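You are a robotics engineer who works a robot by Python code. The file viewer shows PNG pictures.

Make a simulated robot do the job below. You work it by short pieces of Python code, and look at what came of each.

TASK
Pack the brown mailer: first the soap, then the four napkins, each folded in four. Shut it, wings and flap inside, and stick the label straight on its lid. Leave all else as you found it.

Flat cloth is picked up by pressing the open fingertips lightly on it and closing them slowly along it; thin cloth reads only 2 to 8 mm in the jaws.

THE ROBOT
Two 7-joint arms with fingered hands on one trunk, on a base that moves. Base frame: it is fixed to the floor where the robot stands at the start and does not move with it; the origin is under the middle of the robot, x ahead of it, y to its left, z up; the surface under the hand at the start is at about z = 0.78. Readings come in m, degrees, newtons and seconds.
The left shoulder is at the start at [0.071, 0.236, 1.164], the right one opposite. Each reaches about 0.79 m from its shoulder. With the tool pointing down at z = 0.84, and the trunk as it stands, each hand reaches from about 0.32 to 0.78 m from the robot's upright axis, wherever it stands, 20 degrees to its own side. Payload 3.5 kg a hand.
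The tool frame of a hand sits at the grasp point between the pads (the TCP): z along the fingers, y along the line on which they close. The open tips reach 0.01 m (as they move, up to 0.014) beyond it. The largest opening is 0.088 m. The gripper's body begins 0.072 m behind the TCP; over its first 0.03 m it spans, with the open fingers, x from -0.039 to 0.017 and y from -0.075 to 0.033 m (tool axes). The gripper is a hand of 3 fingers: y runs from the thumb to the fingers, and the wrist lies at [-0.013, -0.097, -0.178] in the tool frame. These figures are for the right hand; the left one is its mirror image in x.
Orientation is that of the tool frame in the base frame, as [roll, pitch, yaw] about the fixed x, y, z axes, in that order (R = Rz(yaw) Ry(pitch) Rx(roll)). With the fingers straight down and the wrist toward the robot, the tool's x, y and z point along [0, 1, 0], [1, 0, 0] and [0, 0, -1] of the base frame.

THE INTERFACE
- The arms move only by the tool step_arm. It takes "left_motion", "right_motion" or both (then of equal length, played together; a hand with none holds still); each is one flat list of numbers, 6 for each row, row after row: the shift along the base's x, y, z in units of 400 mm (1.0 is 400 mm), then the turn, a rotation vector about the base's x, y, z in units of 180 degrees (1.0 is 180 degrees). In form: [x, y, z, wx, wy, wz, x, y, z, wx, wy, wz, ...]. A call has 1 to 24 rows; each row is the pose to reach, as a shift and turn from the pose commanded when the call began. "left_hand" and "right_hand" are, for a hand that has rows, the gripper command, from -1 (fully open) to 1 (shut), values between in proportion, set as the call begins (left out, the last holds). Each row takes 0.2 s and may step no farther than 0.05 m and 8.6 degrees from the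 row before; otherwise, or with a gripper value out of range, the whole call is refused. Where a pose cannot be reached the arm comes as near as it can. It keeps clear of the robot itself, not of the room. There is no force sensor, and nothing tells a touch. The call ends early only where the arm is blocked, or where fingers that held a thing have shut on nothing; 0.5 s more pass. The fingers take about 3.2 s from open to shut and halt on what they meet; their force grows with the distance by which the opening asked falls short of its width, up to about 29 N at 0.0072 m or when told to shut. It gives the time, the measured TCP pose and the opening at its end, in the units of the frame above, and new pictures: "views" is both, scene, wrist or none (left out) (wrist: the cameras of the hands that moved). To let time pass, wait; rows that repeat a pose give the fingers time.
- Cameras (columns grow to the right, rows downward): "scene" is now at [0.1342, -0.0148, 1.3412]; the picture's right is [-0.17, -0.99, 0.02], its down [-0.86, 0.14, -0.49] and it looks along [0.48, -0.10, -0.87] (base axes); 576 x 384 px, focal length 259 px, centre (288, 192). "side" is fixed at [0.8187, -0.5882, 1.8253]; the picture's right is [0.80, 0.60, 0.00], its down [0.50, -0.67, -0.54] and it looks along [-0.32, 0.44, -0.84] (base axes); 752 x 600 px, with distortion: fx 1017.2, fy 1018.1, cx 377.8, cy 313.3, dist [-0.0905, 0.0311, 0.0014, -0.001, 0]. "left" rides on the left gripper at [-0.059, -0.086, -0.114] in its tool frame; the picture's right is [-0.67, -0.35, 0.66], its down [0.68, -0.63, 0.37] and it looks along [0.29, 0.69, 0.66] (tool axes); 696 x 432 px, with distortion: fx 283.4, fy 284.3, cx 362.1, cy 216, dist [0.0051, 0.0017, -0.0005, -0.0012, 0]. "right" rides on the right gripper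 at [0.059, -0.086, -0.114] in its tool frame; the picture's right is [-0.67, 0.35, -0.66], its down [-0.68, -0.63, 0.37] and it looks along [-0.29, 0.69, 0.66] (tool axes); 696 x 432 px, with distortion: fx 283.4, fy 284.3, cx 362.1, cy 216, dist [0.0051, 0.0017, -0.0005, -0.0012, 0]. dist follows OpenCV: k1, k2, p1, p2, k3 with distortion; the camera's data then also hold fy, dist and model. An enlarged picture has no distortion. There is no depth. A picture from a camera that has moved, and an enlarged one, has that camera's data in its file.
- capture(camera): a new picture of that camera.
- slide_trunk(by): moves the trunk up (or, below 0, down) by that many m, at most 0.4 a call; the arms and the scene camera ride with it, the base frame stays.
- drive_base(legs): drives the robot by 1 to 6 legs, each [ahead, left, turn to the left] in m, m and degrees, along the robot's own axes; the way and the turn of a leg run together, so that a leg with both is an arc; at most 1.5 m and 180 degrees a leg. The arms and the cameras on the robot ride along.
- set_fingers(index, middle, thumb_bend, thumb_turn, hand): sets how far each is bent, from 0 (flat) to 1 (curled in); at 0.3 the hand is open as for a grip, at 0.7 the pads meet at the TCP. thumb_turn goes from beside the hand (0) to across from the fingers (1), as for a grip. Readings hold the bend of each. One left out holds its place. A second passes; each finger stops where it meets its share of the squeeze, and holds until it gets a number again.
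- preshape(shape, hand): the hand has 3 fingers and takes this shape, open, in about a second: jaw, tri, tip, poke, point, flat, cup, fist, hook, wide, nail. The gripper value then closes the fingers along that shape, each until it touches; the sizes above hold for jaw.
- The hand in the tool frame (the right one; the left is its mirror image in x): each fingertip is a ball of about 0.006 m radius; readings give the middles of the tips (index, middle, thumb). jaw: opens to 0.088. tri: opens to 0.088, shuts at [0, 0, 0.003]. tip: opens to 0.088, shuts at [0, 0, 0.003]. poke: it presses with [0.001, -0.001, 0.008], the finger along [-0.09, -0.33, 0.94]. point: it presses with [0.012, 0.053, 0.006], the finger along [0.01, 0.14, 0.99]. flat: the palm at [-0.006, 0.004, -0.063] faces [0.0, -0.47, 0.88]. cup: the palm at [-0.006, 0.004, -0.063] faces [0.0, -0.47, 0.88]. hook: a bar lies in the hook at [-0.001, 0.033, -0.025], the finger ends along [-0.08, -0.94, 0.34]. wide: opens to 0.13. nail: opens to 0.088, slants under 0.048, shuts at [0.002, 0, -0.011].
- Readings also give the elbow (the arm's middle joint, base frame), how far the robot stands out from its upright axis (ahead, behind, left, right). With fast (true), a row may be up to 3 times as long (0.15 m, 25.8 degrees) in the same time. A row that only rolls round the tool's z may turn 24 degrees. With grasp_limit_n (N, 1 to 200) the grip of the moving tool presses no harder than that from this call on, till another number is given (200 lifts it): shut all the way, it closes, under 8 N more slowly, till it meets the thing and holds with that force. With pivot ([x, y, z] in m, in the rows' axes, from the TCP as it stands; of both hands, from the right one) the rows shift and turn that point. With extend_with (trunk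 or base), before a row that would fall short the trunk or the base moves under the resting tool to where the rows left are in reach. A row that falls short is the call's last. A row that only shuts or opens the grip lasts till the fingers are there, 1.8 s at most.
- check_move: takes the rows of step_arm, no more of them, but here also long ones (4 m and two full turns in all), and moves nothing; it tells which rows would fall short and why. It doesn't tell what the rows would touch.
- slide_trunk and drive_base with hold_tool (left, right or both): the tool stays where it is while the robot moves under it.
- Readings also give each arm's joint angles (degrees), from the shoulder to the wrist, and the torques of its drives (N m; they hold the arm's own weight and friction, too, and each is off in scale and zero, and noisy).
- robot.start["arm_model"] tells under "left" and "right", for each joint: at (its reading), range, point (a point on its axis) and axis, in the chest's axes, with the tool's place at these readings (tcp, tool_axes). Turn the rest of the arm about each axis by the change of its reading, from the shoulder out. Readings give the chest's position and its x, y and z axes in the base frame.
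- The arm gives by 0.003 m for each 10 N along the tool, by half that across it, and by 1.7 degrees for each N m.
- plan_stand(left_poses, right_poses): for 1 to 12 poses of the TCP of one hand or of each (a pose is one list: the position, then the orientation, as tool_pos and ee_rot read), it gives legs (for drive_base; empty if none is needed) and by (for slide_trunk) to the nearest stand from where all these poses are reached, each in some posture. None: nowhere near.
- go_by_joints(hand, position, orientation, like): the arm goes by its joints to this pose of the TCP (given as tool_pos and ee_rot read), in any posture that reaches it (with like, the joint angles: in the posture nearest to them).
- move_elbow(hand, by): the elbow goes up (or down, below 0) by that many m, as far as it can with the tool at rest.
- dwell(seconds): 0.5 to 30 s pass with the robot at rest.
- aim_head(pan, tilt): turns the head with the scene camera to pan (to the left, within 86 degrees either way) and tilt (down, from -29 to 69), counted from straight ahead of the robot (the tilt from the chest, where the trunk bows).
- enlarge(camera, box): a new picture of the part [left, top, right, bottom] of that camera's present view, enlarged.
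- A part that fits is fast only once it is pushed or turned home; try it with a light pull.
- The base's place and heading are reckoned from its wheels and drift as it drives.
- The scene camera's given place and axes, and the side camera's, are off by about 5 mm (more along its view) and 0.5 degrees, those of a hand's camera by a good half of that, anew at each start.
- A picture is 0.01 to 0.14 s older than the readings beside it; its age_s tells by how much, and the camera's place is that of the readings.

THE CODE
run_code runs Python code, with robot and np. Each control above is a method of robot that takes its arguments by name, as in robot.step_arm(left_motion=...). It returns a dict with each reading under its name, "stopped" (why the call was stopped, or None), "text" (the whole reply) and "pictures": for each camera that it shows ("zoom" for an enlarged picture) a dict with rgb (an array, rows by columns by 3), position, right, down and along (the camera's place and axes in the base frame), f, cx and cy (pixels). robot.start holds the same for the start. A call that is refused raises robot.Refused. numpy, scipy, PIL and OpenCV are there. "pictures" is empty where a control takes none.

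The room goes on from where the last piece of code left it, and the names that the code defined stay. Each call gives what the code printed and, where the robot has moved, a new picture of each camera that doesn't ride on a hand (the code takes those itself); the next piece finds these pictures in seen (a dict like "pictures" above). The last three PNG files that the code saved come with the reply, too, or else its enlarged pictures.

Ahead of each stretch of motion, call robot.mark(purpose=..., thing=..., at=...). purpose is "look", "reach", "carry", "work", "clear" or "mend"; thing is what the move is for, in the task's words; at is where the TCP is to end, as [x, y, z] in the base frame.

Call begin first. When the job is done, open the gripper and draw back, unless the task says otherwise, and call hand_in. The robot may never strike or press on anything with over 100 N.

Request:
begin()

```text
The code runs in /workdir/runs/start0.
time_s: 0.0
left_tool_pos: [0.5599, 0.0365, 1.0837]
left_ee_rot: [-179.9, -0.1, 90.0]
left_width: 0.0876
left_shape: jaw
left_bend: [0.3, 0.3, 0.3, 0.97]
left_fingertips: [[-0.0049, 0.0495, 0.0019], [0.0097, 0.0497, 0.0024], [-0.0004, -0.0495, 0.0015]]
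left_joint angles: [77.9, 22.2, -30.4, 94.1, 90.1, -144.5, 109.6]
left_joint torques: [13.77, 2.3, 5.04, 2.13, -0.22, -0.03, -0.02]
left_elbow: [0.363, 0.258, 1.091]
right_tool_pos: [0.4008, -0.3213, 0.8934]
right_ee_rot: [-179.9, 0.1, 90.1]
right_width: 0.0876
right_shape: jaw
right_bend: [0.3, 0.3, 0.3, 0.97]
right_fingertips: [[0.0049, 0.0496, 0.0016], [-0.0095, 0.0509, 0.0034], [0.0004, -0.0498, 0.0012]]
right_joint angles: [7.2, 73.7, -9.7, 135.3, 66.6, -83.3, 75.8]
right_joint torques: [4.99, 7.63, 4.94, 2.16, -0.18, 0.13, 0.05]
right_elbow: [0.09, -0.527, 1.061]
trunk travel left (down, up): [-0.232, 0.223]
robot x, y, heading: [-0.0002, 0.0035, -0.2]
stands out: [0.62, 0.23, 0.32, 0.6]
chest position: [0.013, -0.0015, 1.1552]
chest axes: [[0.9909, 0.0002, -0.1344], [0.0, 1.0, 0.0013], [0.1344, -0.0013, 0.9909]]
head pan, tilt: [-9.8, 53.0]
at 0 s; pictures: scene, side
```

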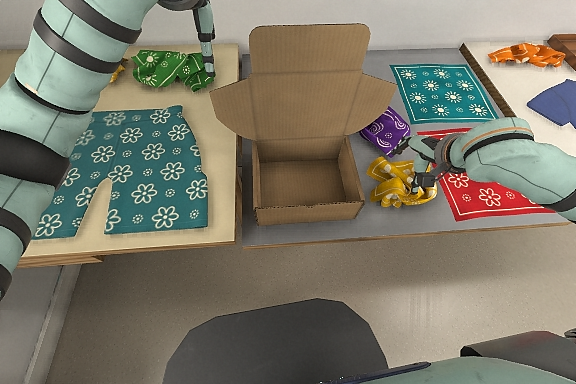

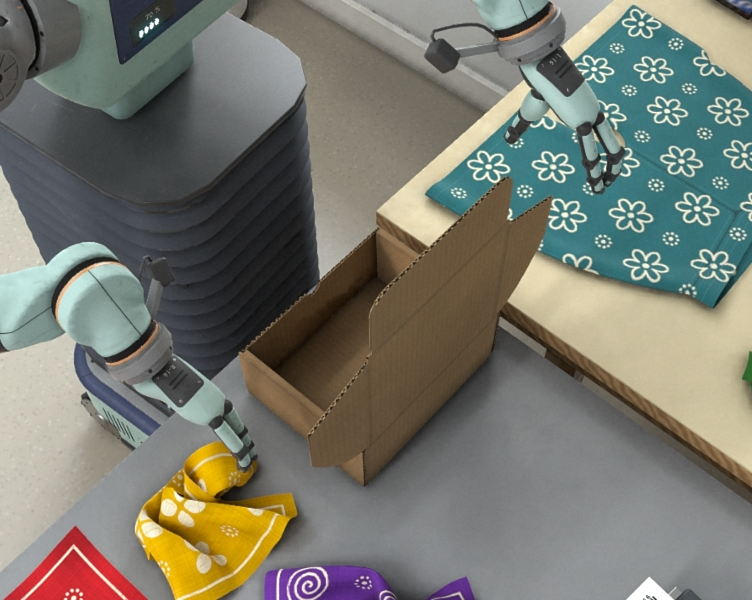

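```python
from PIL import Image
import cv2, json
print(robot.start.keys())
print(robot.start['arm_model'])
for k,v in robot.start['pictures'].items():
    print(k,{a:b for a,b in v.items() if a!='rgb'})
r=robot.enlarge(camera='scene',box=[340,20,576,240])
Image.fromarray(r['pictures']['zoom']['rgb']).save('a.png')
print({a:b for a,b in r['pictures']['zoom'].items() if a!='rgb'}, r['pictures']['zoom']['rgb'].shape)
r=robot.capture(camera='right'); Image.fromarray(r['pictures']['right']['rgb']).save('b.png')
r=robot.capture(camera='left'); Image.fromarray(r['pictures']['left']['rgb']).save('c.png')
print(r['text'])
```

```text
dict_keys(['stopped', 'text', 'time_s', 'left_tool_pos', 'left_ee_rot', 'left_width', 'left_shape', 'left_bend', 'left_fingertips', 'left_joint angles', 'left_joint torques', 'left_elbow', 'right_tool_pos', 'right_ee_rot', 'right_width', 'right_shape', 'right_bend', 'right_fingertips', 'right_joint angles', 'right_joint torques', 'right_elbow', 'trunk travel left (down, up)', 'robot x, y, heading', 'stands out', 'chest position', 'chest axes', 'head pan, tilt', 'pictures', 'arm_model'])
{'left': {'at': [77.89, 22.21, -30.42, 94.1, 90.14, -144.51, 109.58], 'range': [[-66.0, 170.0], [-23.0, 147.0], [-147.0, 147.0], [2.0, 144.0], [-164.0, 164.0], [-164.0, 164.0], [-172.0, 172.0]], 'point': [[0.0366, 0.1745, 0.0007], [0.0561, 0.2372, 0.0157], [0.1441, 0.2503, 0.0002], [0.3559, 0.2599, -0.0172], [0.3984, 0.1952, 0.0396], [0.4279, 0.0521, 0.1678], [0.4667, 0.0521, 0.1288]], 'axis': [[0.0007, -0.9557, -0.2943], [0.2071, -0.2878, 0.935], [-0.9745, -0.145, 0.1712], [-0.0305, -0.6706, -0.7412], [-0.152, 0.736, -0.6597], [-0.9314, 0.2894, -0.2207], [-0.7049, 0.0006, 0.7093]], 'slides': [False, False, False, False, False, False, False], 'tcp': [0.5481, 0.0393,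 0.0049], 'tool_axes': [[-0.0006, 1.0, -0.0014], [0.9907, 0.0007, 0.136], [0.136, -0.0013, -0.9907]]}, 'right': {'at': [7.17, 73.69, -9.72, 135.34, 66.62, -83.31, 75.81], 'range': [[-66.0, 170.0], [-23.0, 147.0], [-147.0, 147.0], [2.0, 144.0], [-164.0, 164.0], [-164.0, 164.0], [-172.0, 172.0]], 'point': [[0.0366, -0.1715, 0.0011], [0.039, -0.2389, 0.0013], [0.0453, -0.3255, -0.0235], [0.0887, -0.5252, -0.0828], [0.1701, -0.4751, -0.0739], [0.2965, -0.3311, -0.0414], [0.3353, -0.3313, -0.0804]], 'axis': [[-0.001, -0.955, 0.2967], [-0.9918, -0.0369, -0.122], [0.0695, -0.9588, -0.2754], [0.0621, -0.2713, 0.9605], [0.6504, 0.7409, 0.1672], [0.9484, -0.2109, 0.2369], [0.7042, -0.0024, -0.71]], 'slides': [False, False, False, False, False, False, False], 'tcp': [0.4165, -0.319, -0.2045], 'tool_axes': [[-0.0004, 1.0, -0.0038], [0.9908, 0.0009, 0.1351], [0.1351, -0.0037, -0.9908]]}}
scene {'position': array([ 0.1342, -0.0148,  1.3412]), 'right': array([-0.1692, -0.9853,  0.0217]), 'down': array([-0.8609,  0.137 , -0.49  ]), 'along': array([ 0.4798, -0.1016, -0.8715]), 'f': 259.1, 'cx': 288.0, 'cy': 192.0, 'age_s': 0.04}
right {'position': array([ 0.3152, -0.2619,  1.008 ]), 'right': array([ 0.3512, -0.6688,  0.6553]), 'down': array([-0.63  , -0.6864, -0.3631]), 'along': array([ 0.6927, -0.2854, -0.6625]), 'f': 283.4, 'cx': 362.1, 'cy': 216.0, 'fy': 284.3, 'dist': array([ 0.0051,  0.0017, -0.0005, -0.0012,  0.    ]), 'model': 'radial', 'age_s': 0.05}
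left {'position': array([ 0.4747, -0.0228,  1.1987]), 'right': array([-0.3497, -0.6694, -0.6555]), 'down': array([-0.6308,  0.6855, -0.3635]), 'along': array([ 0.6928,  0.2864, -0.6619]), 'f': 283.4, 'cx': 362.1, 'cy': 216.0, 'fy': 284.3, 'dist': array([ 0.0051,  0.0017, -0.0005, -0.0012,  0.    ]), 'model': 'radial', 'age_s': 0.032}
side {'position': array([ 0.8187, -0.5882,  1.8253]), 'right': array([0.8035, 0.5953, 0.    ]), 'down': array([ 0.4995, -0.6742, -0.544 ]), 'along': array([-0.3238,  0.4371, -0.8391]), 'f': 1017.2, 'cx': 377.8, 'cy': 313.3, 'fy': 1018.1, 'dist': array([-0.0905,  0.0311,  0.0014, -0.001 ,  0.    ]), 'model': 'radial', 'age_s': 0.094}
{'position': array([ 0.1342, -0.0148,  1.3412]), 'right': array([-0.1692, -0.9853,  0.0217]), 'down': array([-0.8609,  0.137 , -0.49  ]), 'along': array([ 0.4798, -0.1016, -0.8715]), 'f': 452.3, 'cx': 73.3, 'cy': 300.2, 'age_s': 0.04} (384, 576, 3)
taken
at 0 s; pictures: a.png, b.png, c.png
```

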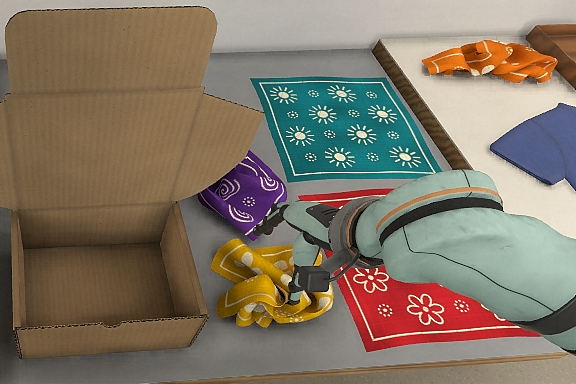

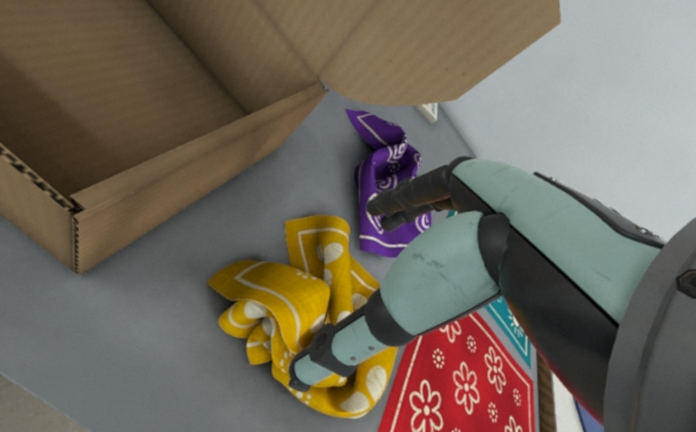

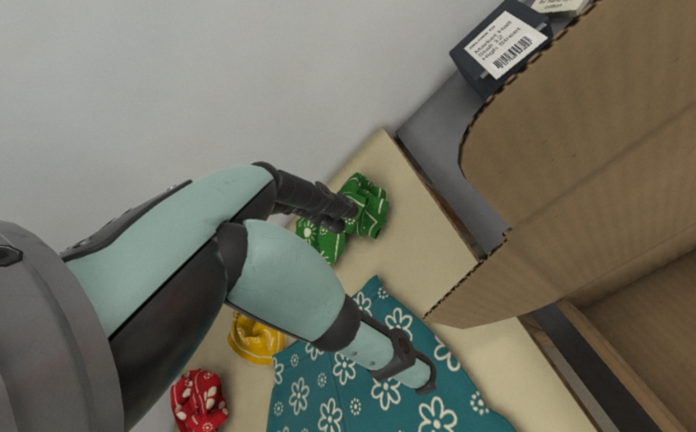

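```python
def zoom(cam,box,name=None):
    r=robot.enlarge(camera=cam,box=[int(b) for b in box])
    p=r['pictures']['zoom']
    if name: Image.fromarray(p['rgb']).save(name)
    return p
zl=zoom('left',[430,0,620,118],'a.png')
zr=zoom('right',[330,70,490,170],'b.png')
zs=zoom('side',[560,480,752,600],'c.png')
```

```text
at 0 s; pictures: a.png, b.png, c.png
```

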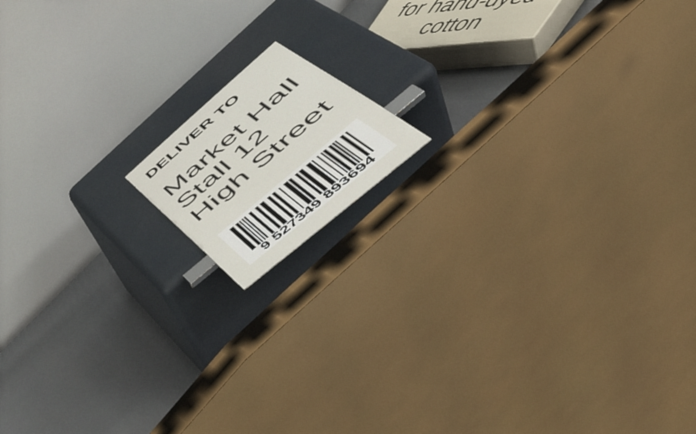

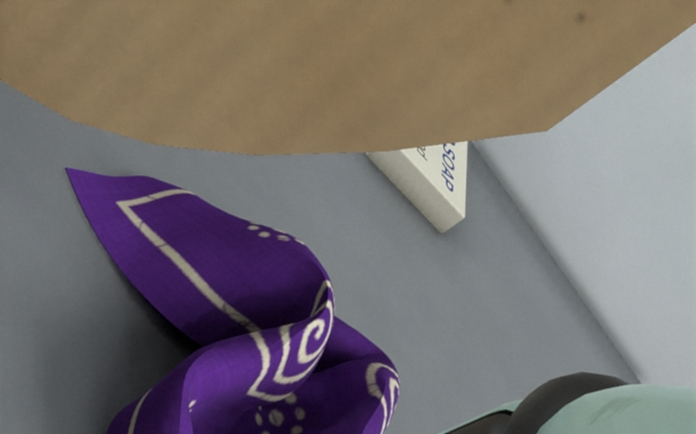

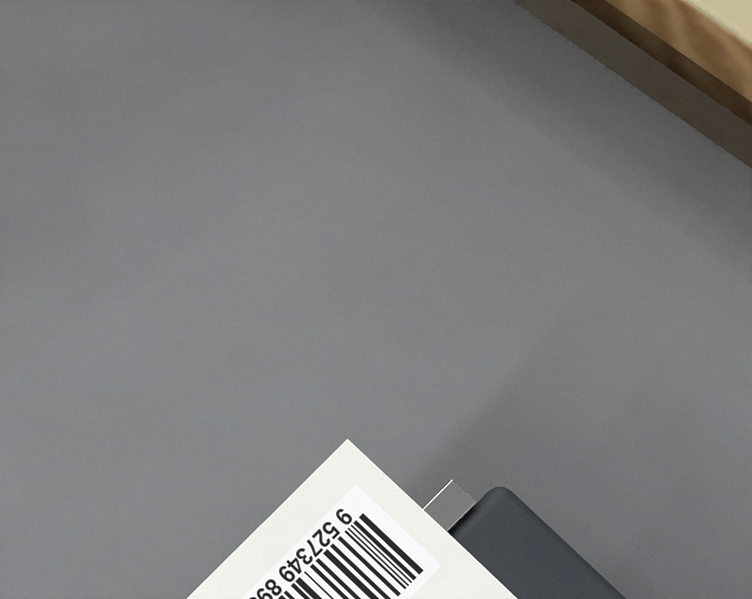

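```python
from scipy.spatial.transform import Rotation as Rot
np.set_printoptions(precision=4,suppress=True,linewidth=160)
def ray(p,u,v):
    f=p['f']; fy=p.get('fy',f)
    if 'dist' in p and p['dist'] is not None:
        K=np.array([[f,0,p['cx']],[0,fy,p['cy']],[0,0,1.]])
        xy=cv2.undistortPoints(np.array([[[u,v]]],float),K,np.array(p['dist'],float))[0,0]
    else: xy=[(u-p['cx'])/f,(v-p['cy'])/fy]
    d=np.array(p['along'])+xy[0]*np.array(p['right'])+xy[1]*np.array(p['down'])
    return np.array(p['position'],float),d/np.linalg.norm(d)
def onz(p,u,v,z):
    o,d=ray(p,u,v); return o+d*(z-o[2])/d[2]
def onplane(p,u,v,p0,n):
    o,d=ray(p,u,v); n=np.array(n,float); return o+d*np.dot(np.array(p0)-o,n)/np.dot(d,n)
def tri(*obs):
    A=np.zeros((3,3));b=np.zeros(3);rs=[]
    for p,u,v in obs:
        o,d=ray(p,u,v); M=np.eye(3)-np.outer(d,d); A+=M; b+=M@o; rs.append((o,M))
    x=np.linalg.solve(A,b)
    return x,[round(float(np.linalg.norm(M@(x-o))),4) for o,M in rs]
def proj(p,X):
    X=np.atleast_2d(np.array(X,float))-np.array(p['position'])
    c=np.stack([X@np.array(p['right']),X@np.array(p['down']),X@np.array(p['along'])],1)
    f=p['f']; fy=p.get('fy',f)
    x=c[:,0]/c[:,2];y=c[:,1]/c[:,2]
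    if 'dist' in p and p['dist'] is not None:
        k1,k2,p1,p2,k3=p['dist']; r2=x*x+y*y; k=1+k1*r2+k2*r2*r2+k3*r2**3
        x,y=x*k+2*p1*x*y+p2*(r2+2*x*x), y*k+p1*(r2+2*y*y)+2*p2*x*y
    return np.stack([f*x+p['cx'],fy*y+p['cy']],1)
def up(p,name,s=2,crop=None):
    im=p['rgb']
    if crop: im=im[crop[1]:crop[3],crop[0]:crop[2]]
    Image.fromarray(im).resize((int(im.shape[1]*s),int(im.shape[0]*s)),Image.LANCZOS).save(name)
S0=robot.start['pictures']
z1=zoom('scene',[190,130,400,270]); up(z1,'a.png',2)
z2=zoom('scene',[190,10,400,150]); up(z2,'b.png',2)
z3=zoom('side',[200,160,620,495]); up(z3,'c.png',1.5)
```

```text
at 0 s; pictures: a.png, b.png, c.png
```

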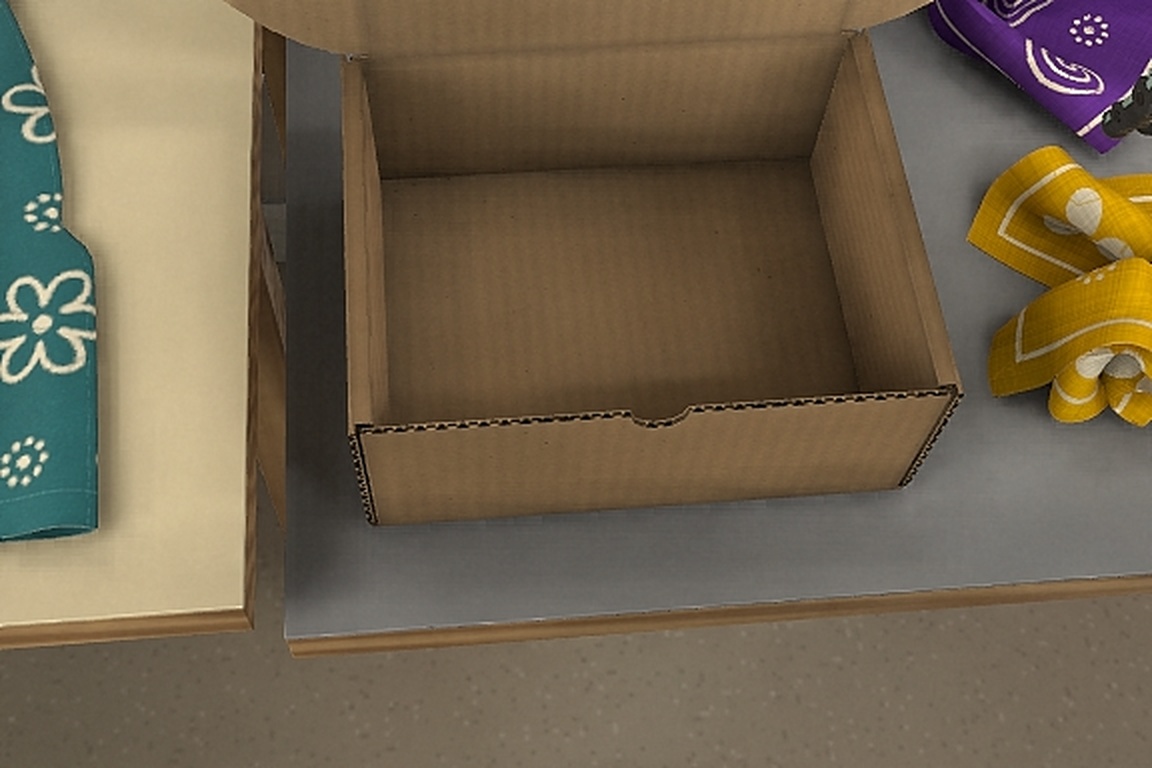

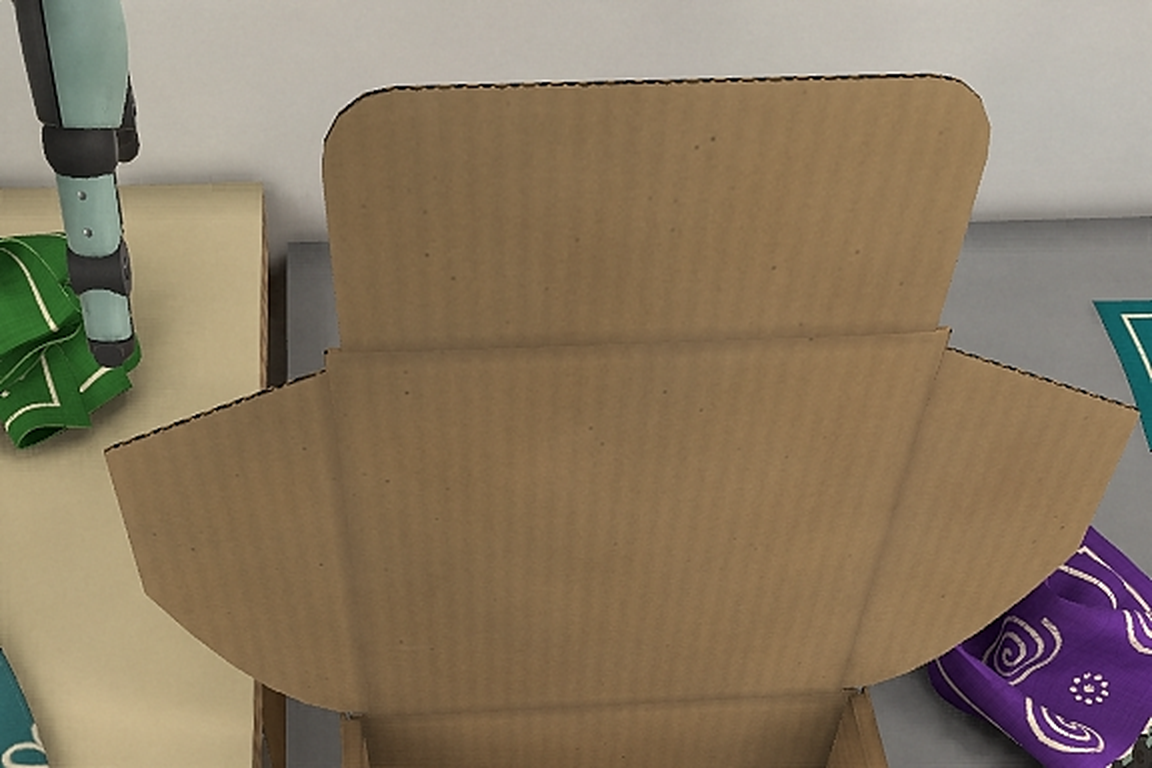

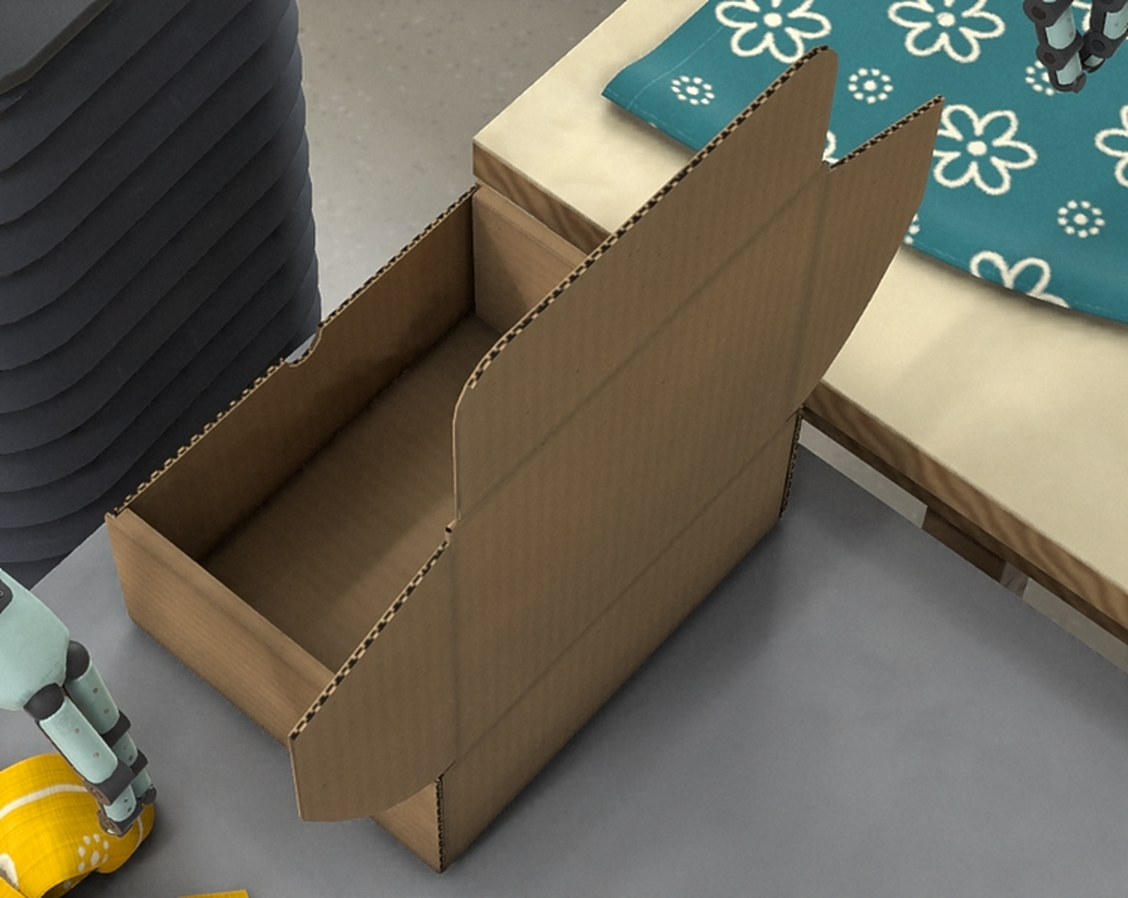

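```python
def T(name,*o):
    x,e=tri(*o); print(name,x,e); return x
T('FR top',(z1,962/2,388/2),(z3,107/1.5,516/1.5))
T('FL top',(z1,350/2,426/2),(z3,478/1.5,186/1.5))
T('BR top',(z1,866/2,32/2),(z3,441/1.5,776/1.5))
T('BL top',(z1,343/2,58/2),(z3,803/1.5,410/1.5))
T('FR bot',(z1,905/2,488/2),(z3,130/1.5,618/1.5))
T('lid TR',(z2,951/2,328/2),(z3,448/1.5,527/1.5))
T('lid TL',(z2,326/2,351/2),(z3,826/1.5,160/1.5))
T('wingR',(z2,1138/2,408/2),(z3,290/1.5,738/1.5))
T('wingL',(z2,105/2,451/2),(z3,943/1.5,97/1.5))
T('flapR',(z2,935/2,74/2),(z3,480/1.5,372/1.5))
T('flapL',(z2,385/2,88/2),(z3,812/1.5,52/1.5))
sc=S0['scene'];sd=S0['side'];rc=S0['right'];lc=S0['left']
T('red corner',(sd,76,527),(sc,416,132))
T('yellow corner',(sd,293,493),(rc,286,220))
T('purple corner',(sd,466,577),(rc,346,109))
T('FR bot',(rc,78,273),(z3,130/1.5,618/1.5))
T('FR top',(rc,76,212),(z3,107/1.5,516/1.5))
T('label corner',(zs,348,439),(zl,245,289))
T('bar end',(zs,452,480),(zl,190,287))
for n,(u,v) in dict(teal1=(390,65),teal2=(468,64),teal3=(499,119),teal4=(411,124),red1=(416,132),red4=(456,222),red3=(555,212),tFL=(243,247),tBL=(243,54),tBR=(461,48)).items():
    print(n,onz(sc,u,v,0.78))
```

```text
FR top [ 0.3534 -0.223   0.8647] [0.0043, 0.0043]
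FL top [0.3748 0.0073 0.8622] [0.0032, 0.0032]
BR top [ 0.5334 -0.2362  0.8627] [0.0062, 0.0062]
BL top [ 0.5555 -0.0071  0.8595] [0.0048, 0.0048]
FR bot [ 0.3517 -0.2225  0.7743] [0.005, 0.005]
lid TR [ 0.5337 -0.2263  1.0409] [0.0043, 0.0043]
lid TL [ 0.5526 -0.0194  1.0404] [0.0043, 0.0043]
wingR [ 0.5274 -0.3055  1.005 ] [0.0035, 0.0035]
wingL [0.5605 0.0603 1.004 ] [0.0044, 0.0044]
flapR [ 0.5384 -0.206   1.1179] [0.0013, 0.0013]
flapL [ 0.5515 -0.0438  1.1219] [0.0051, 0.0051]
red corner [ 0.4341 -0.4253  0.9263] [0.0703, 0.0703]
yellow corner [ 0.4784 -0.2908  0.7767] [0.0032, 0.0032]
purple corner [ 0.6867 -0.2558  0.7788] [0.002, 0.002]
FR bot [ 0.3532 -0.219   0.7706] [0.0015, 0.0015]
FR top [ 0.3544 -0.2182  0.8609] [0.0002, 0.0002]
label corner [ 0.839  -0.1756  0.8535] [0.0057, 0.0057]
bar end [ 0.8659 -0.1683  0.8519] [0.0052, 0.0052]
teal1 [ 0.8868 -0.5164  0.78  ]
teal2 [ 0.8536 -0.7947  0.78  ]
teal3 [ 0.5925 -0.7538  0.78  ]
teal4 [ 0.6133 -0.4785  0.78  ]
red1 [ 0.5815 -0.4805  0.78  ]
red4 [ 0.3002 -0.4596  0.78  ]
red3 [ 0.2854 -0.7148  0.78  ]
tFL [0.3213 0.0417 0.78  ]
tBL [ 1.0183 -0.0179  0.78  ]
tBR [ 0.9455 -0.8169  0.78  ]
at 0 s; pictures: none, as the robot has not moved
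```

```python
for n,p,u,v,z in [('soap L top corner',zl,533,38,0.795),('soap L bot',zl,533,65,0.775),('soap L top edge',zl,372,27,0.795),('soap L top edge2',zl,403,0,0.795),('soap L top edge3',zl,565,0,0.795),
   ('soap R top',zr,465,217,0.795),('soap R bot',zr,445,233,0.775),('soap R edge',zr,400,150,0.795),('soap R edge2',zr,467,143,0.795),
   ('label1',zl,245,289,0.853),('label2',zl,431,139,0.853),('label3',zl,275,41,0.853),('label4',zl,124,177,0.853),
   ('disp1',zl,70,195,0.85),('disp2',zl,436,67,0.85),('wall',zr,640,382,0.775),('wall',zr,475,143,0.775),('tbl',lc,397,133,0.775)]:
    print(n,onz(p,u,v,z))
T('plate1',(sc,320,298),(sd,200,205))
T('plate2',(sc,216,316),(sd,305,90))
for k,(h,p) in enumerate([('right',[0.9,-0.3,0.79,180,0,90])]):
    print(robot.plan_stand(right_poses=[p]))
r=robot.check_move(right_motion=[0.5/0.4,0.02/0.4,-0.1/0.4,0,0,0]); print(r['text']); print(r.keys())
```

```text
soap L top corner [ 0.8754 -0.3445  0.795 ]
soap L bot [ 0.8832 -0.3485  0.775 ]
soap L top edge [ 0.96   -0.3381  0.795 ]
soap L top edge2 [ 0.9569 -0.3532  0.795 ]
soap L top edge3 [ 0.8778 -0.3625  0.795 ]
soap R top [ 0.8943 -0.3957  0.795 ]
soap R bot [ 0.9149 -0.4012  0.775 ]
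soap R edge [ 0.8806 -0.3501  0.795 ]
soap R edge2 [ 0.9565 -0.3798  0.795 ]
label1 [ 0.8341 -0.179   0.853 ]
label2 [ 0.8185 -0.2546  0.853 ]
label3 [ 0.9336 -0.2797  0.853 ]
label4 [ 0.9495 -0.2033  0.853 ]
disp1 [ 0.9777 -0.1878  0.85  ]
disp2 [ 0.8479 -0.2837  0.85  ]
wall [ 1.0111 -0.5633  0.775 ]
wall [ 1.0271 -0.3955  0.775 ]
tbl [ 1.0296 -0.0202  0.775 ]
plate1 [ 0.1815 -0.0898  0.8642] [0.0005, 0.0005]
plate2 [0.1869 0.0895 0.9095] [0.0141, 0.0141]
{'stopped': None, 'text': 'legs: [[0.15, -0.075, 0.0], [0.0, 0.0, 30.0]]\nby: -0.1', 'legs': [[0.15, -0.075, 0.0], [0.0, 0.0, 30.0]], 'by': -0.1, 'pictures': {}}
right hand would fall short: row 1 (row 1: the arm is stretched; short by 0.174 m and 0.0 degrees; no clear posture reaches the last pose from here; it does with the base 0.2 m ahead and 0.0 to the left and the trunk moved by -0.15; with extend_with the robot looks for a place from which the rows are in reach)
right fingertips at the last pose, as now bent (base frame): [[0.949, -0.295, 0.793], [0.95, -0.309, 0.792], [0.85, -0.3, 0.794]]
dict_keys(['stopped', 'text', 'right hand would fall short', 'right fingertips at the last pose, as now bent (base frame)', 'pictures'])
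at 0 s; pictures: scene, side
```

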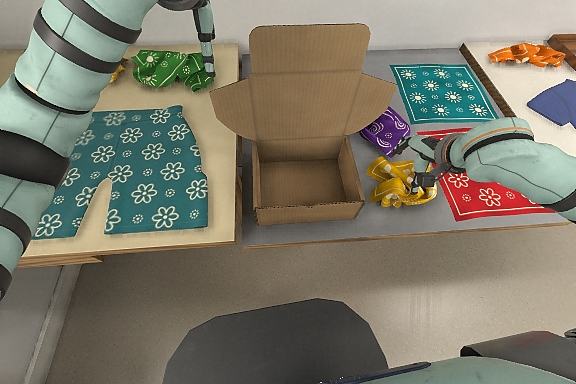

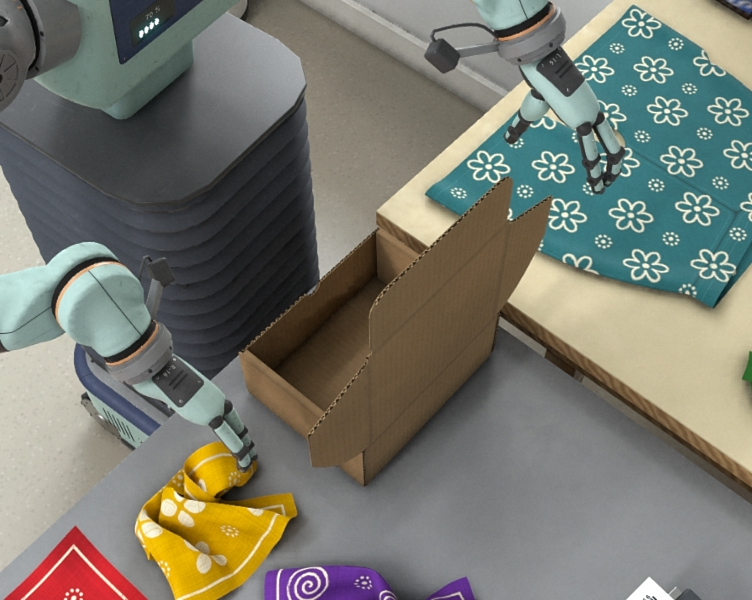

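```python
AM=robot.start['arm_model']
def fk(h,q,chest):
    m=AM[h]; cp,cR=chest
    R=np.eye(3);t=np.zeros(3);pts=[];axs=[]
    for i in range(7):
        p=R@np.array(m['point'][i])+t; a=R@np.array(m['axis'][i]); a/=np.linalg.norm(a)
        pts.append(p);axs.append(a)
        Ri=Rot.from_rotvec(a*np.radians(q[i]-m['at'][i])).as_matrix()
        R=Ri@R; t=Ri@(t-p)+p
    tcp=R@np.array(m['tcp'])+t; TR=R@np.array(m['tool_axes']).T
    return cR@tcp+cp, cR@TR, np.array(pts)@cR.T+cp, np.array(axs)@cR.T
def chest_of(r): return np.array(r['chest position']),np.array(r['chest axes']).T
def ik(h,p,R,q0,chest,it=80):
    q=np.array(q0,float); rg=np.array(AM[h]['range'])
    for _ in range(it):
        t,TR,pts,axs=fk(h,q,chest)
        e=np.r_[p-t,0.2*Rot.from_matrix(R@TR.T).as_rotvec()]
        if np.linalg.norm(e)<2e-4:break
        J=np.vstack([np.cross(axs,t-pts).T,0.2*axs.T])
        dq=J.T@np.linalg.solve(J@J.T+1e-4*np.eye(6),e)
        dq*=min(1,0.25/np.abs(dq).max())
        q=np.clip(q+np.degrees(dq),rg[:,0]+2,rg[:,1]-2)
    return q,np.linalg.norm(e)
R0=np.array([[0,1,0],[1,0,0],[0,0,-1.]])
def Rz(a): return Rot.from_euler('z',a,degrees=True).as_matrix()
def Ry(a): return Rot.from_euler('y',a,degrees=True).as_matrix()
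def Rx(a): return Rot.from_euler('x',a,degrees=True).as_matrix()
def rpy(R): return Rot.from_matrix(R).as_euler('xyz',degrees=True)
def pose(p,R): return [float(x) for x in list(p)+list(rpy(R))]
st=robot.start
for h in ['left','right']:
    t,TR,pts,axs=fk(h,st[h+'_joint angles'],chest_of(st)); print(h,t,pts)
for yaw in [0,45,80]:
  for tilt in [0,25,45]:
    R=Ry(-tilt)@Rz(yaw)@R0
    out=[]
    for x in [0.74,0.78,0.82,0.86,0.9,0.94]:
        r=robot.plan_stand(right_poses=[pose([x,-0.2,0.79],R)])
        out.append((x,r['legs'],r['by']))
    print(yaw,tilt,out)
```

```text
left [0.5569 0.0379 1.0867] [[0.0494 0.173  1.1512]
 [0.0707 0.2357 1.1635]
 [0.1558 0.2488 1.1364]
 [0.3634 0.2584 1.0907]
 [0.4131 0.1937 1.1412]
 [0.4595 0.0505 1.2642]
 [0.4928 0.0505 1.2203]]
right [ 0.3986 -0.3204  0.8964] [[ 0.0494 -0.173   1.1511]
 [ 0.0518 -0.2404  1.1509]
 [ 0.0548 -0.327   1.1254]
 [ 0.0899 -0.5266  1.0606]
 [ 0.1718 -0.4765  1.0586]
 [ 0.3014 -0.3326  1.0741]
 [ 0.3347 -0.3328  1.0302]]
0 0 [(0.74, [[0.075, 0.0, 0.0]], -0.2), (0.78, [[0.075, 0.0, 0.0]], -0.2), (0.82, [[0.225, 0.0, 0.0]], -0.1), (0.86, [[0.225, 0.0, 0.0]], -0.1), (0.9, [[0.15, 0.0, 0.0], [0.0, 0.0, 30.0]], -0.1), (0.94, [[0.225, 0.15, 0.0], [0.0, 0.0, 30.0]], -0.1)]
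0 25 [(0.74, [], -0.2), (0.78, [], -0.2), (0.82, [[0.075, 0.0, 0.0]], -0.2), (0.86, [[0.15, 0.0, 0.0]], -0.1), (0.9, [[0.225, 0.0, 0.0]], -0.1), (0.94, [[0.225, 0.0, 0.0]], -0.1)]
0 45 [(0.74, [], -0.2), (0.78, [], -0.2), (0.82, [[0.075, 0.0, 0.0]], -0.2), (0.86, [[0.075, 0.0, 0.0]], -0.2), (0.9, [[0.225, 0.0, 0.0]], -0.1), (0.94, [[0.225, 0.0, 0.0]], -0.1)]
45 0 [(0.74, [[0.075, 0.0, 0.0]], -0.2), (0.78, [[0.225, 0.0, 0.0]], -0.1), (0.82, [[0.225, 0.0, 0.0]], -0.1), (0.86, [[0.15, 0.0, 0.0], [0.0, 0.0, 30.0]], -0.1), (0.9, [[0.15, -0.075, 0.0], [0.0, 0.0, 60.0]], -0.1), (0.94, [[0.15, -0.3, 0.0], [0.0, 0.0, 60.0]], -0.1)]
45 25 [(0.74, [], -0.2), (0.78, [[0.075, 0.0, 0.0]], -0.2), (0.82, [[0.075, 0.0, 0.0]], -0.2), (0.86, [[0.225, 0.0, 0.0]], -0.1), (0.9, [[0.225, 0.0, 0.0]], -0.1), (0.94, [[0.15, -0.075, 0.0], [0.0, 0.0, 30.0]], -0.1)]
45 45 [(0.74, [], -0.2), (0.78, [], -0.2), (0.82, [[0.075, 0.0, 0.0]], -0.2), (0.86, [[0.075, 0.0, 0.0]], -0.2), (0.9, [[0.225, 0.0, 0.0]], -0.1), (0.94, [[0.225, 0.0, 0.0]], -0.1)]
80 0 [(0.74, [[0.225, 0.0, 0.0]], -0.1), (0.78, [[0.225, 0.0, 0.0]], -0.1), (0.82, [[0.15, -0.075, 0.0], [0.0, 0.0, 30.0]], -0.1), (0.86, [[0.15, -0.3, 0.0], [0.0, 0.0, 60.0]], -0.1), (0.9, [[0.15, -0.3, 0.0], [0.0, 0.0, 60.0]], -0.1), (0.94, [[0.15, -0.3, 0.0], [0.0, 0.0, 60.0]], -0.1)]
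80 25 [(0.74, [[0.075, 0.0, 0.0]], -0.2), (0.78, [[0.15, 0.0, 0.0]], -0.1), (0.82, [[0.225, 0.0, 0.0]], -0.1), (0.86, [[0.225, -0.075, 0.0]], -0.1), (0.9, [[0.15, -0.075, 0.0], [0.0, 0.0, 30.0]], -0.1), (0.94, [[0.15, -0.3, 0.0], [0.0, 0.0, 60.0]], -0.1)]
80 45 [(0.74, [], -0.2), (0.78, [[0.075, 0.0, 0.0]], -0.2), (0.82, [[0.15, 0.0, 0.0]], -0.1), (0.86, [[0.225, 0.0, 0.0]], -0.1), (0.9, [[0.225, -0.075, 0.0]], -0.1), (0.94, [[0.15, -0.075, 0.0], [0.0, 0.0, 30.0]], -0.1)]
at 0 s; pictures: scene, side
```

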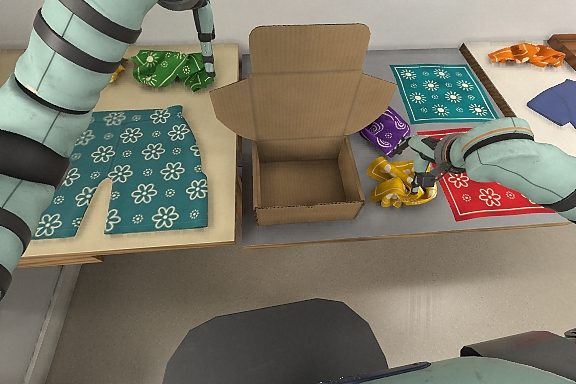

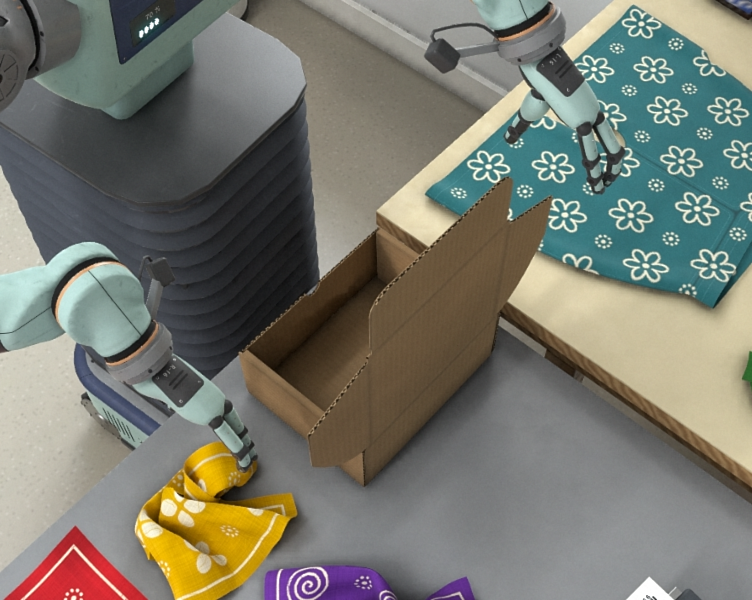

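```python
for z in [0.84,0.865,0.89]:
    print(z)
    print(np.array([onz(sc,u,v,z)[:2] for u,v in [(165,372),(190,331),(216,316),(320,298),(345,305),(370,325),(386,355)]]).round(3).tolist())
    print(np.array([onz(sd,u,v,z)[:2] for u,v in [(240,22),(285,45),(303,70),(305,90),(200,205),(170,210),(130,205),(60,180)]]).round(3).tolist())
print('edge',[onz(sc,u,v,0.775)[:2] for u,v in [(243,247),(400,236),(560,224)]],[onz(sd,u,v,0.775)[:2] for u,v in [(0,565),(120,465),(235,360)]])
zz=zoom('side',[0,250,330,513],'a.png')
zz2=zoom('side',[0,0,400,320],'b.png')
for z in [0.0,0.1,0.2,0.3]:
    print(z,[onz(sd,u,v,z)[:2] for u,v in [(75,350),(85,400),(130,445),(160,425)]])
```

```text
0.84
[[0.119, 0.174], [0.17, 0.136], [0.186, 0.092], [0.184, -0.093], [0.165, -0.135], [0.127, -0.169], [0.08, -0.181]]
[[-0.016, 0.207], [0.066, 0.208], [0.118, 0.184], [0.145, 0.156], [0.165, -0.078], [0.14, -0.106], [0.094, -0.13], [-0.008, -0.153]]
0.865
[[0.119, 0.165], [0.168, 0.129], [0.183, 0.087], [0.182, -0.089], [0.164, -0.129], [0.128, -0.161], [0.083, -0.173]]
[[0.005, 0.187], [0.086, 0.188], [0.136, 0.165], [0.162, 0.137], [0.182, -0.091], [0.157, -0.118], [0.113, -0.141], [0.013, -0.164]]
0.89
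[[0.12, 0.156], [0.167, 0.121], [0.181, 0.082], [0.179, -0.085], [0.162, -0.123], [0.128, -0.153], [0.086, -0.164]]
[[0.026, 0.167], [0.105, 0.168], [0.154, 0.145], [0.179, 0.118], [0.198, -0.104], [0.175, -0.13], [0.131, -0.153], [0.034, -0.175]]
edge [array([0.3229, 0.0422]), array([ 0.2902, -0.3168]), array([ 0.2562, -0.7116])] [array([ 0.2788, -0.5415]), array([ 0.3009, -0.3781]), array([ 0.3157, -0.1962])]
0.0 [array([-0.3431, -0.0903]), array([-0.2404, -0.162 ]), array([-0.0955, -0.1797]), array([-0.0778, -0.1114])]
0.1 [array([-0.2794, -0.1176]), array([-0.1824, -0.1853]), array([-0.0454, -0.2021]), array([-0.0287, -0.1375])]
0.2 [array([-0.2158, -0.1449]), array([-0.1244, -0.2087]), array([ 0.0047, -0.2245]), array([ 0.0204, -0.1636])]
0.3 [array([-0.1521, -0.1721]), array([-0.0663, -0.232 ]), array([ 0.0547, -0.2469]), array([ 0.0695, -0.1897])]
at 0 s; pictures: a.png, b.png
```

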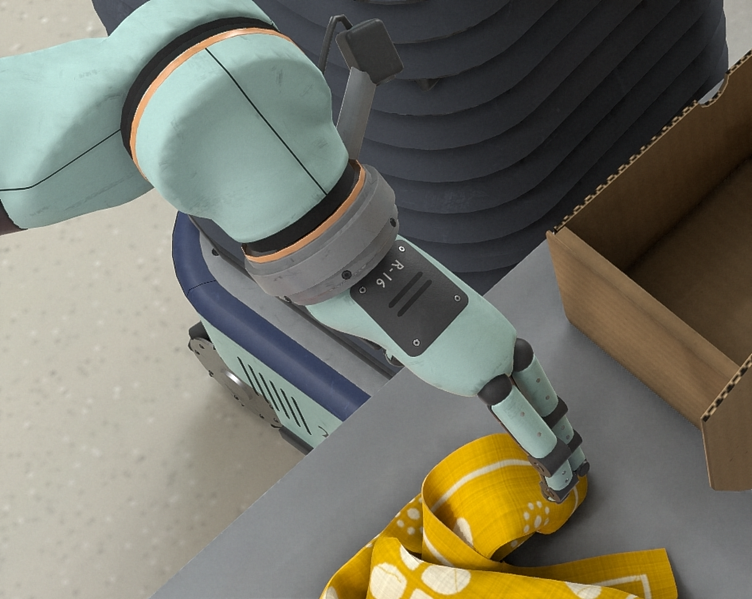

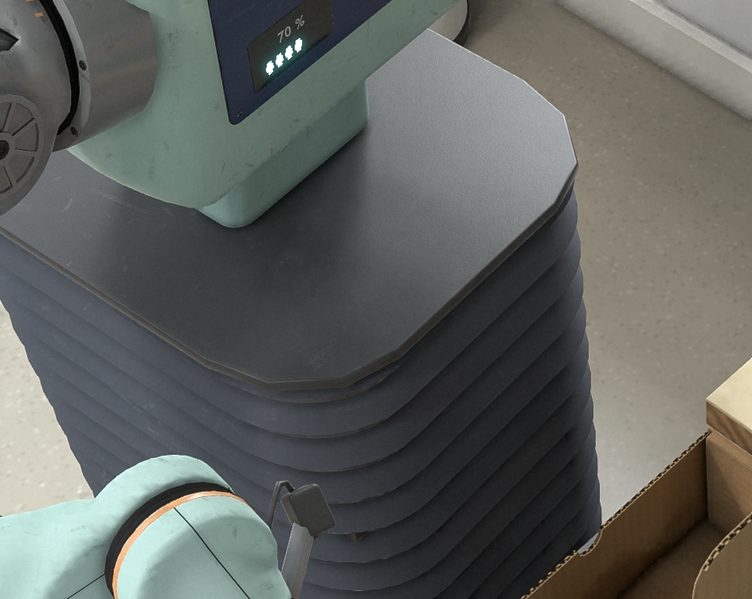

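```python
C0=chest_of(st); B0=np.array([-0.0002,0.0035,-0.2])
def chest_at(x,y,hd,dz):
    Rr=Rz(hd-B0[2]); return Rr@(C0[0]-[B0[0],B0[1],0])+[x,y,dz], Rr@C0[1]
TA=-5.0
def uv(u,v,z=0): return Rz(TA)@np.array([u,v,z])
def touv(p): return Rz(-TA)@np.array(p)
soap=np.array([0.915,-0.37,0.787])
for hd in [20,30,40]:
  for dz in [-0.1,-0.15,-0.2]:
    out=[]
    for tilt in [20,30,40]:
        b=uv(0.09,-0.26); ch=chest_at(b[0],b[1],hd,dz)
        R=Rz(-8)@Ry(-tilt)@Rz(90)@R0
        q,e=ik('right',soap,R,[60,30,-20,50,80,-100,100],ch,200)
        out.append((tilt,round(e,3),q.round(0).tolist()))
    print(hd,dz,out)
# neighbour table heights
T('left table corner',(z1,243/2,606/2),(z3,473/1.5,137/1.5))
za=zoom('scene',[420,20,576,124],'a.png')
```

```text
20 -0.1 [(20, np.float64(0.051), [77.0, 34.0, -12.0, 8.0, 90.0, -68.0, -79.0]), (30, np.float64(0.032), [76.0, 35.0, -32.0, 9.0, 110.0, -58.0, -89.0]), (40, np.float64(0.01), [77.0, 33.0, -24.0, 4.0, 105.0, -50.0, -104.0])]
20 -0.15 [(20, np.float64(0.042), [77.0, 35.0, 8.0, 18.0, 71.0, -79.0, -68.0]), (30, np.float64(0.023), [81.0, 36.0, -14.0, 7.0, 90.0, -65.0, -84.0]), (40, np.float64(0.0), [74.0, 38.0, -19.0, 21.0, 92.0, -56.0, -86.0])]
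20 -0.2 [(20, np.float64(0.039), [81.0, 36.0, 13.0, 19.0, 66.0, -85.0, -64.0]), (30, np.float64(0.018), [86.0, 37.0, -5.0, 7.0, 81.0, -70.0, -80.0]), (40, np.float64(0.0), [75.0, 41.0, -19.0, 29.0, 90.0, -62.0, -76.0])]
30 -0.1 [(20, np.float64(0.022), [73.0, 45.0, 17.0, 5.0, 69.0, -74.0, -82.0]), (30, np.float64(0.0), [64.0, 47.0, -9.0, 21.0, 94.0, -65.0, -81.0]), (40, np.float64(0.0), [51.0, 52.0, -17.0, 44.0, 95.0, -51.0, -77.0])]
30 -0.15 [(20, np.float64(0.016), [78.0, 47.0, 20.0, 5.0, 64.0, -79.0, -77.0]), (30, np.float64(0.0), [63.0, 51.0, -9.0, 32.0, 93.0, -72.0, -70.0]), (40, np.float64(0.0), [52.0, 56.0, -15.0, 49.0, 93.0, -58.0, -68.0])]
30 -0.2 [(20, np.float64(0.013), [83.0, 49.0, 23.0, 4.0, 60.0, -83.0, -73.0]), (30, np.float64(0.0), [65.0, 53.0, -8.0, 35.0, 93.0, -78.0, -63.0]), (40, np.float64(0.0), [55.0, 58.0, -13.0, 52.0, 92.0, -65.0, -62.0])]
40 -0.1 [(20, np.float64(0.0), [58.0, 58.0, 1.0, 16.0, 97.0, -79.0, -76.0]), (30, np.float64(0.0), [39.0, 60.0, -0.0, 45.0, 99.0, -67.0, -69.0]), (40, np.float64(0.0), [30.0, 65.0, -7.0, 57.0, 98.0, -49.0, -71.0])]
40 -0.15 [(20, np.float64(0.0), [55.0, 61.0, 3.0, 28.0, 98.0, -86.0, -63.0]), (30, np.float64(0.0), [40.0, 63.0, 2.0, 49.0, 98.0, -73.0, -61.0]), (40, np.float64(0.0), [31.0, 67.0, -3.0, 61.0, 96.0, -56.0, -63.0])]
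40 -0.2 [(20, np.float64(0.0), [59.0, 63.0, 4.0, 31.0, 98.0, -92.0, -57.0]), (30, np.float64(0.0), [43.0, 65.0, 4.0, 51.0, 98.0, -80.0, -55.0]), (40, np.float64(0.0), [33.0, 69.0, 1.0, 64.0, 96.0, -64.0, -58.0])]
left table corner [0.3312 0.0597 0.8108] [0.0049, 0.0049]
at 0 s; pictures: a.png
```

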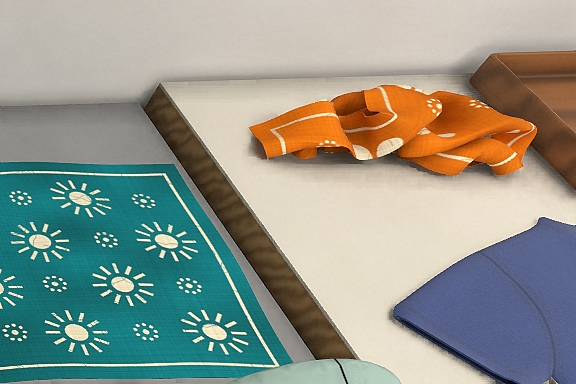

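```python
from scipy.interpolate import PchipInterpolator
from scipy.spatial.transform import Slerp
CMD={}; LAST={'r':st}
def Rof(r,h): return Rot.from_euler('xyz',r[h+'_ee_rot'],degrees=True).as_matrix()
def sync(r,hs=('left','right')):
    for h in hs: CMD[h]=(np.array(r[h+'_tool_pos']),Rof(r,h))
    LAST['r']=r
sync(st)
def plan(W,step=0.04,astep=7.5,ease=True,nmin=1):
    hs=list(W); n=len(W[hs[0]])
    P={h:[CMD[h][0]]+[np.array(w[0],float) for w in W[h]] for h in hs}
    Q={}
    for h in hs:
        L=[CMD[h][1]]
        for w in W[h]: L.append(L[-1] if (len(w)<2 or w[1] is None) else w[1])
        Q[h]=Rot.from_matrix(np.array(L))
    steps=step if hasattr(step,'__len__') else [step]*n
    s=[0]
    for i in range(n):
        d=max(max(np.linalg.norm(P[h][i+1]-P[h][i])/steps[i],np.degrees((Q[h][i+1]*Q[h][i].inv()).magnitude())/astep) for h in hs)
        s.append(s[-1]+max(d,1e-3))
    s=np.array(s); N=max(nmin,int(np.ceil(s[-1]+(1.2 if ease and s[-1]>1.5 else 0))))
    while True:
        w=np.ones(N)
        if ease and N>2: w[0]=0.5; w[-1]=0.4
        t=np.minimum(np.cumsum(w)/w.sum()*s[-1],s[-1])
        out={};ok=True
        for h in hs:
            pp=PchipInterpolator(s,np.array(P[h]))(t) if n>1 else P[h][0]+np.outer(t/s[-1],P[h][1]-P[h][0])
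            rr=Slerp(s,Q[h])(t)
            dp=np.linalg.norm(np.diff(np.vstack([P[h][0],pp]),axis=0),axis=1)
            ra=Rot.concatenate([Q[h][0],rr]); da=np.degrees((ra[1:]*ra[:-1].inv()).magnitude())
            if dp.max()>0.049 or da.max()>8.4: ok=False
            out[h]=[(pp[i],rr[i].as_matrix()) for i in range(N)]
        if ok: return out
        N+=1
def rows_of(h,L,c=None):
    c=c or CMD[h]; o=[]
    for p,R in L: o+=list((p-c[0])/0.4)+list(Rot.from_matrix(R@c[1].T).as_rotvec()/np.pi)
    return [float(x) for x in o]
def brief(r,hs=('left','right')):
    for h in hs: print(h,r[h+'_tool_pos'],r[h+'_ee_rot'],'w',r[h+'_width'],'q',r[h+'_joint angles'],'elb',r[h+'_elbow'])
def play(L,grip=None,views='none',quiet=False,**kw):
    hs=list(L); N=len(L[hs[0]]); k=0; nch=int(np.ceil(N/24)); sz=int(np.ceil(N/nch))
    while k<N:
        a={h+'_motion':rows_of(h,L[h][k:k+sz]) for h in hs}
        if grip and k==0:
            for h in grip: a[h+'_hand']=float(grip[h])
        last=k+sz>=N
        r=robot.step_arm(views=views if last else 'none',**a,**kw)
        LAST['r']=r
        for h in hs: CMD[h]=L[h][min(k+sz,N)-1]
        bad=r['stopped'] or any(np.linalg.norm(np.array(r[h+'_tool_pos'])-CMD[h][0])>0.02 for h in hs)
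        if bad:
            print('STOP',r['stopped'],r['text']); sync(r,hs); r['bad']=True; return r
        k+=sz
    r['bad']=False
    if not quiet: brief(r,hs)
    return r
def go(left=None,right=None,step=0.04,astep=7.5,gl=None,gr=None,views='none',ease=True,nmin=1,quiet=False,**kw):
    W={h:w for h,w in (('left',left),('right',right)) if w is not None}
    g={h:x for h,x in (('left',gl),('right',gr)) if x is not None}
    return play(plan(W,step,astep,ease,nmin),g,views,quiet,**kw)
def chk(left=None,right=None,**kw):
    W={h:w for h,w in (('left',left),('right',right)) if w is not None}
    L=plan(W,**kw); N=len(L[list(L)[0]]); idx=sorted(set(np.linspace(0,N-1,min(N,24)).round().astype(int)))
    r=robot.check_move(**{h+'_motion':rows_of(h,[L[h][i] for i in idx]) for h in L})
    print(N,'rows;',r['text'].split('\n')[0] if len(L)==1 else [l for l in r['text'].split('\n') if 'fingertips' not in l]); return r
def mark(purpose,thing,at): robot.mark(purpose=purpose,thing=thing,at=[float(x) for x in at])
def leg_to(x,y,hd):
    b=LAST['r']['robot x, y, heading']; d=Rz(-b[2])@np.array([x-b[0],y-b[1],0]); th=hd-b[2]
    k=np.sinc(np.radians(th)/2/np.pi); e=Rz(-th/2)@d/k
    return [float(e[0]),float(e[1]),float(th)]
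Rs=Rz(-8)@Ry(-30)@Rz(90)@R0
pr=np.array([0.44,-0.52,1.04]); Rr=Rz(-35)@Rs
pl=np.array([0.36,0.25,1.10])
chk(left=[(pl,R0)],right=[(pr,Rr)])
print(robot.check_move(right_motion=rows_of('right',[(pr,Rr)]))['text'])
```

```text
9 rows; ['left hand would fall short: row 9 (row 9: joint 4 at its end (1 is at the shoulder); short by 0.008 m and 0.0 degrees; another posture of the arm reaches the last pose; with extend_with the robot looks for a place from which the rows are in reach)']
every row is in reach
right fingertips at the last pose, as now bent (base frame): [[0.47, -0.481, 1.038], [0.48, -0.489, 1.044], [0.405, -0.556, 1.041]]
at 0 s; pictures: scene, side
```

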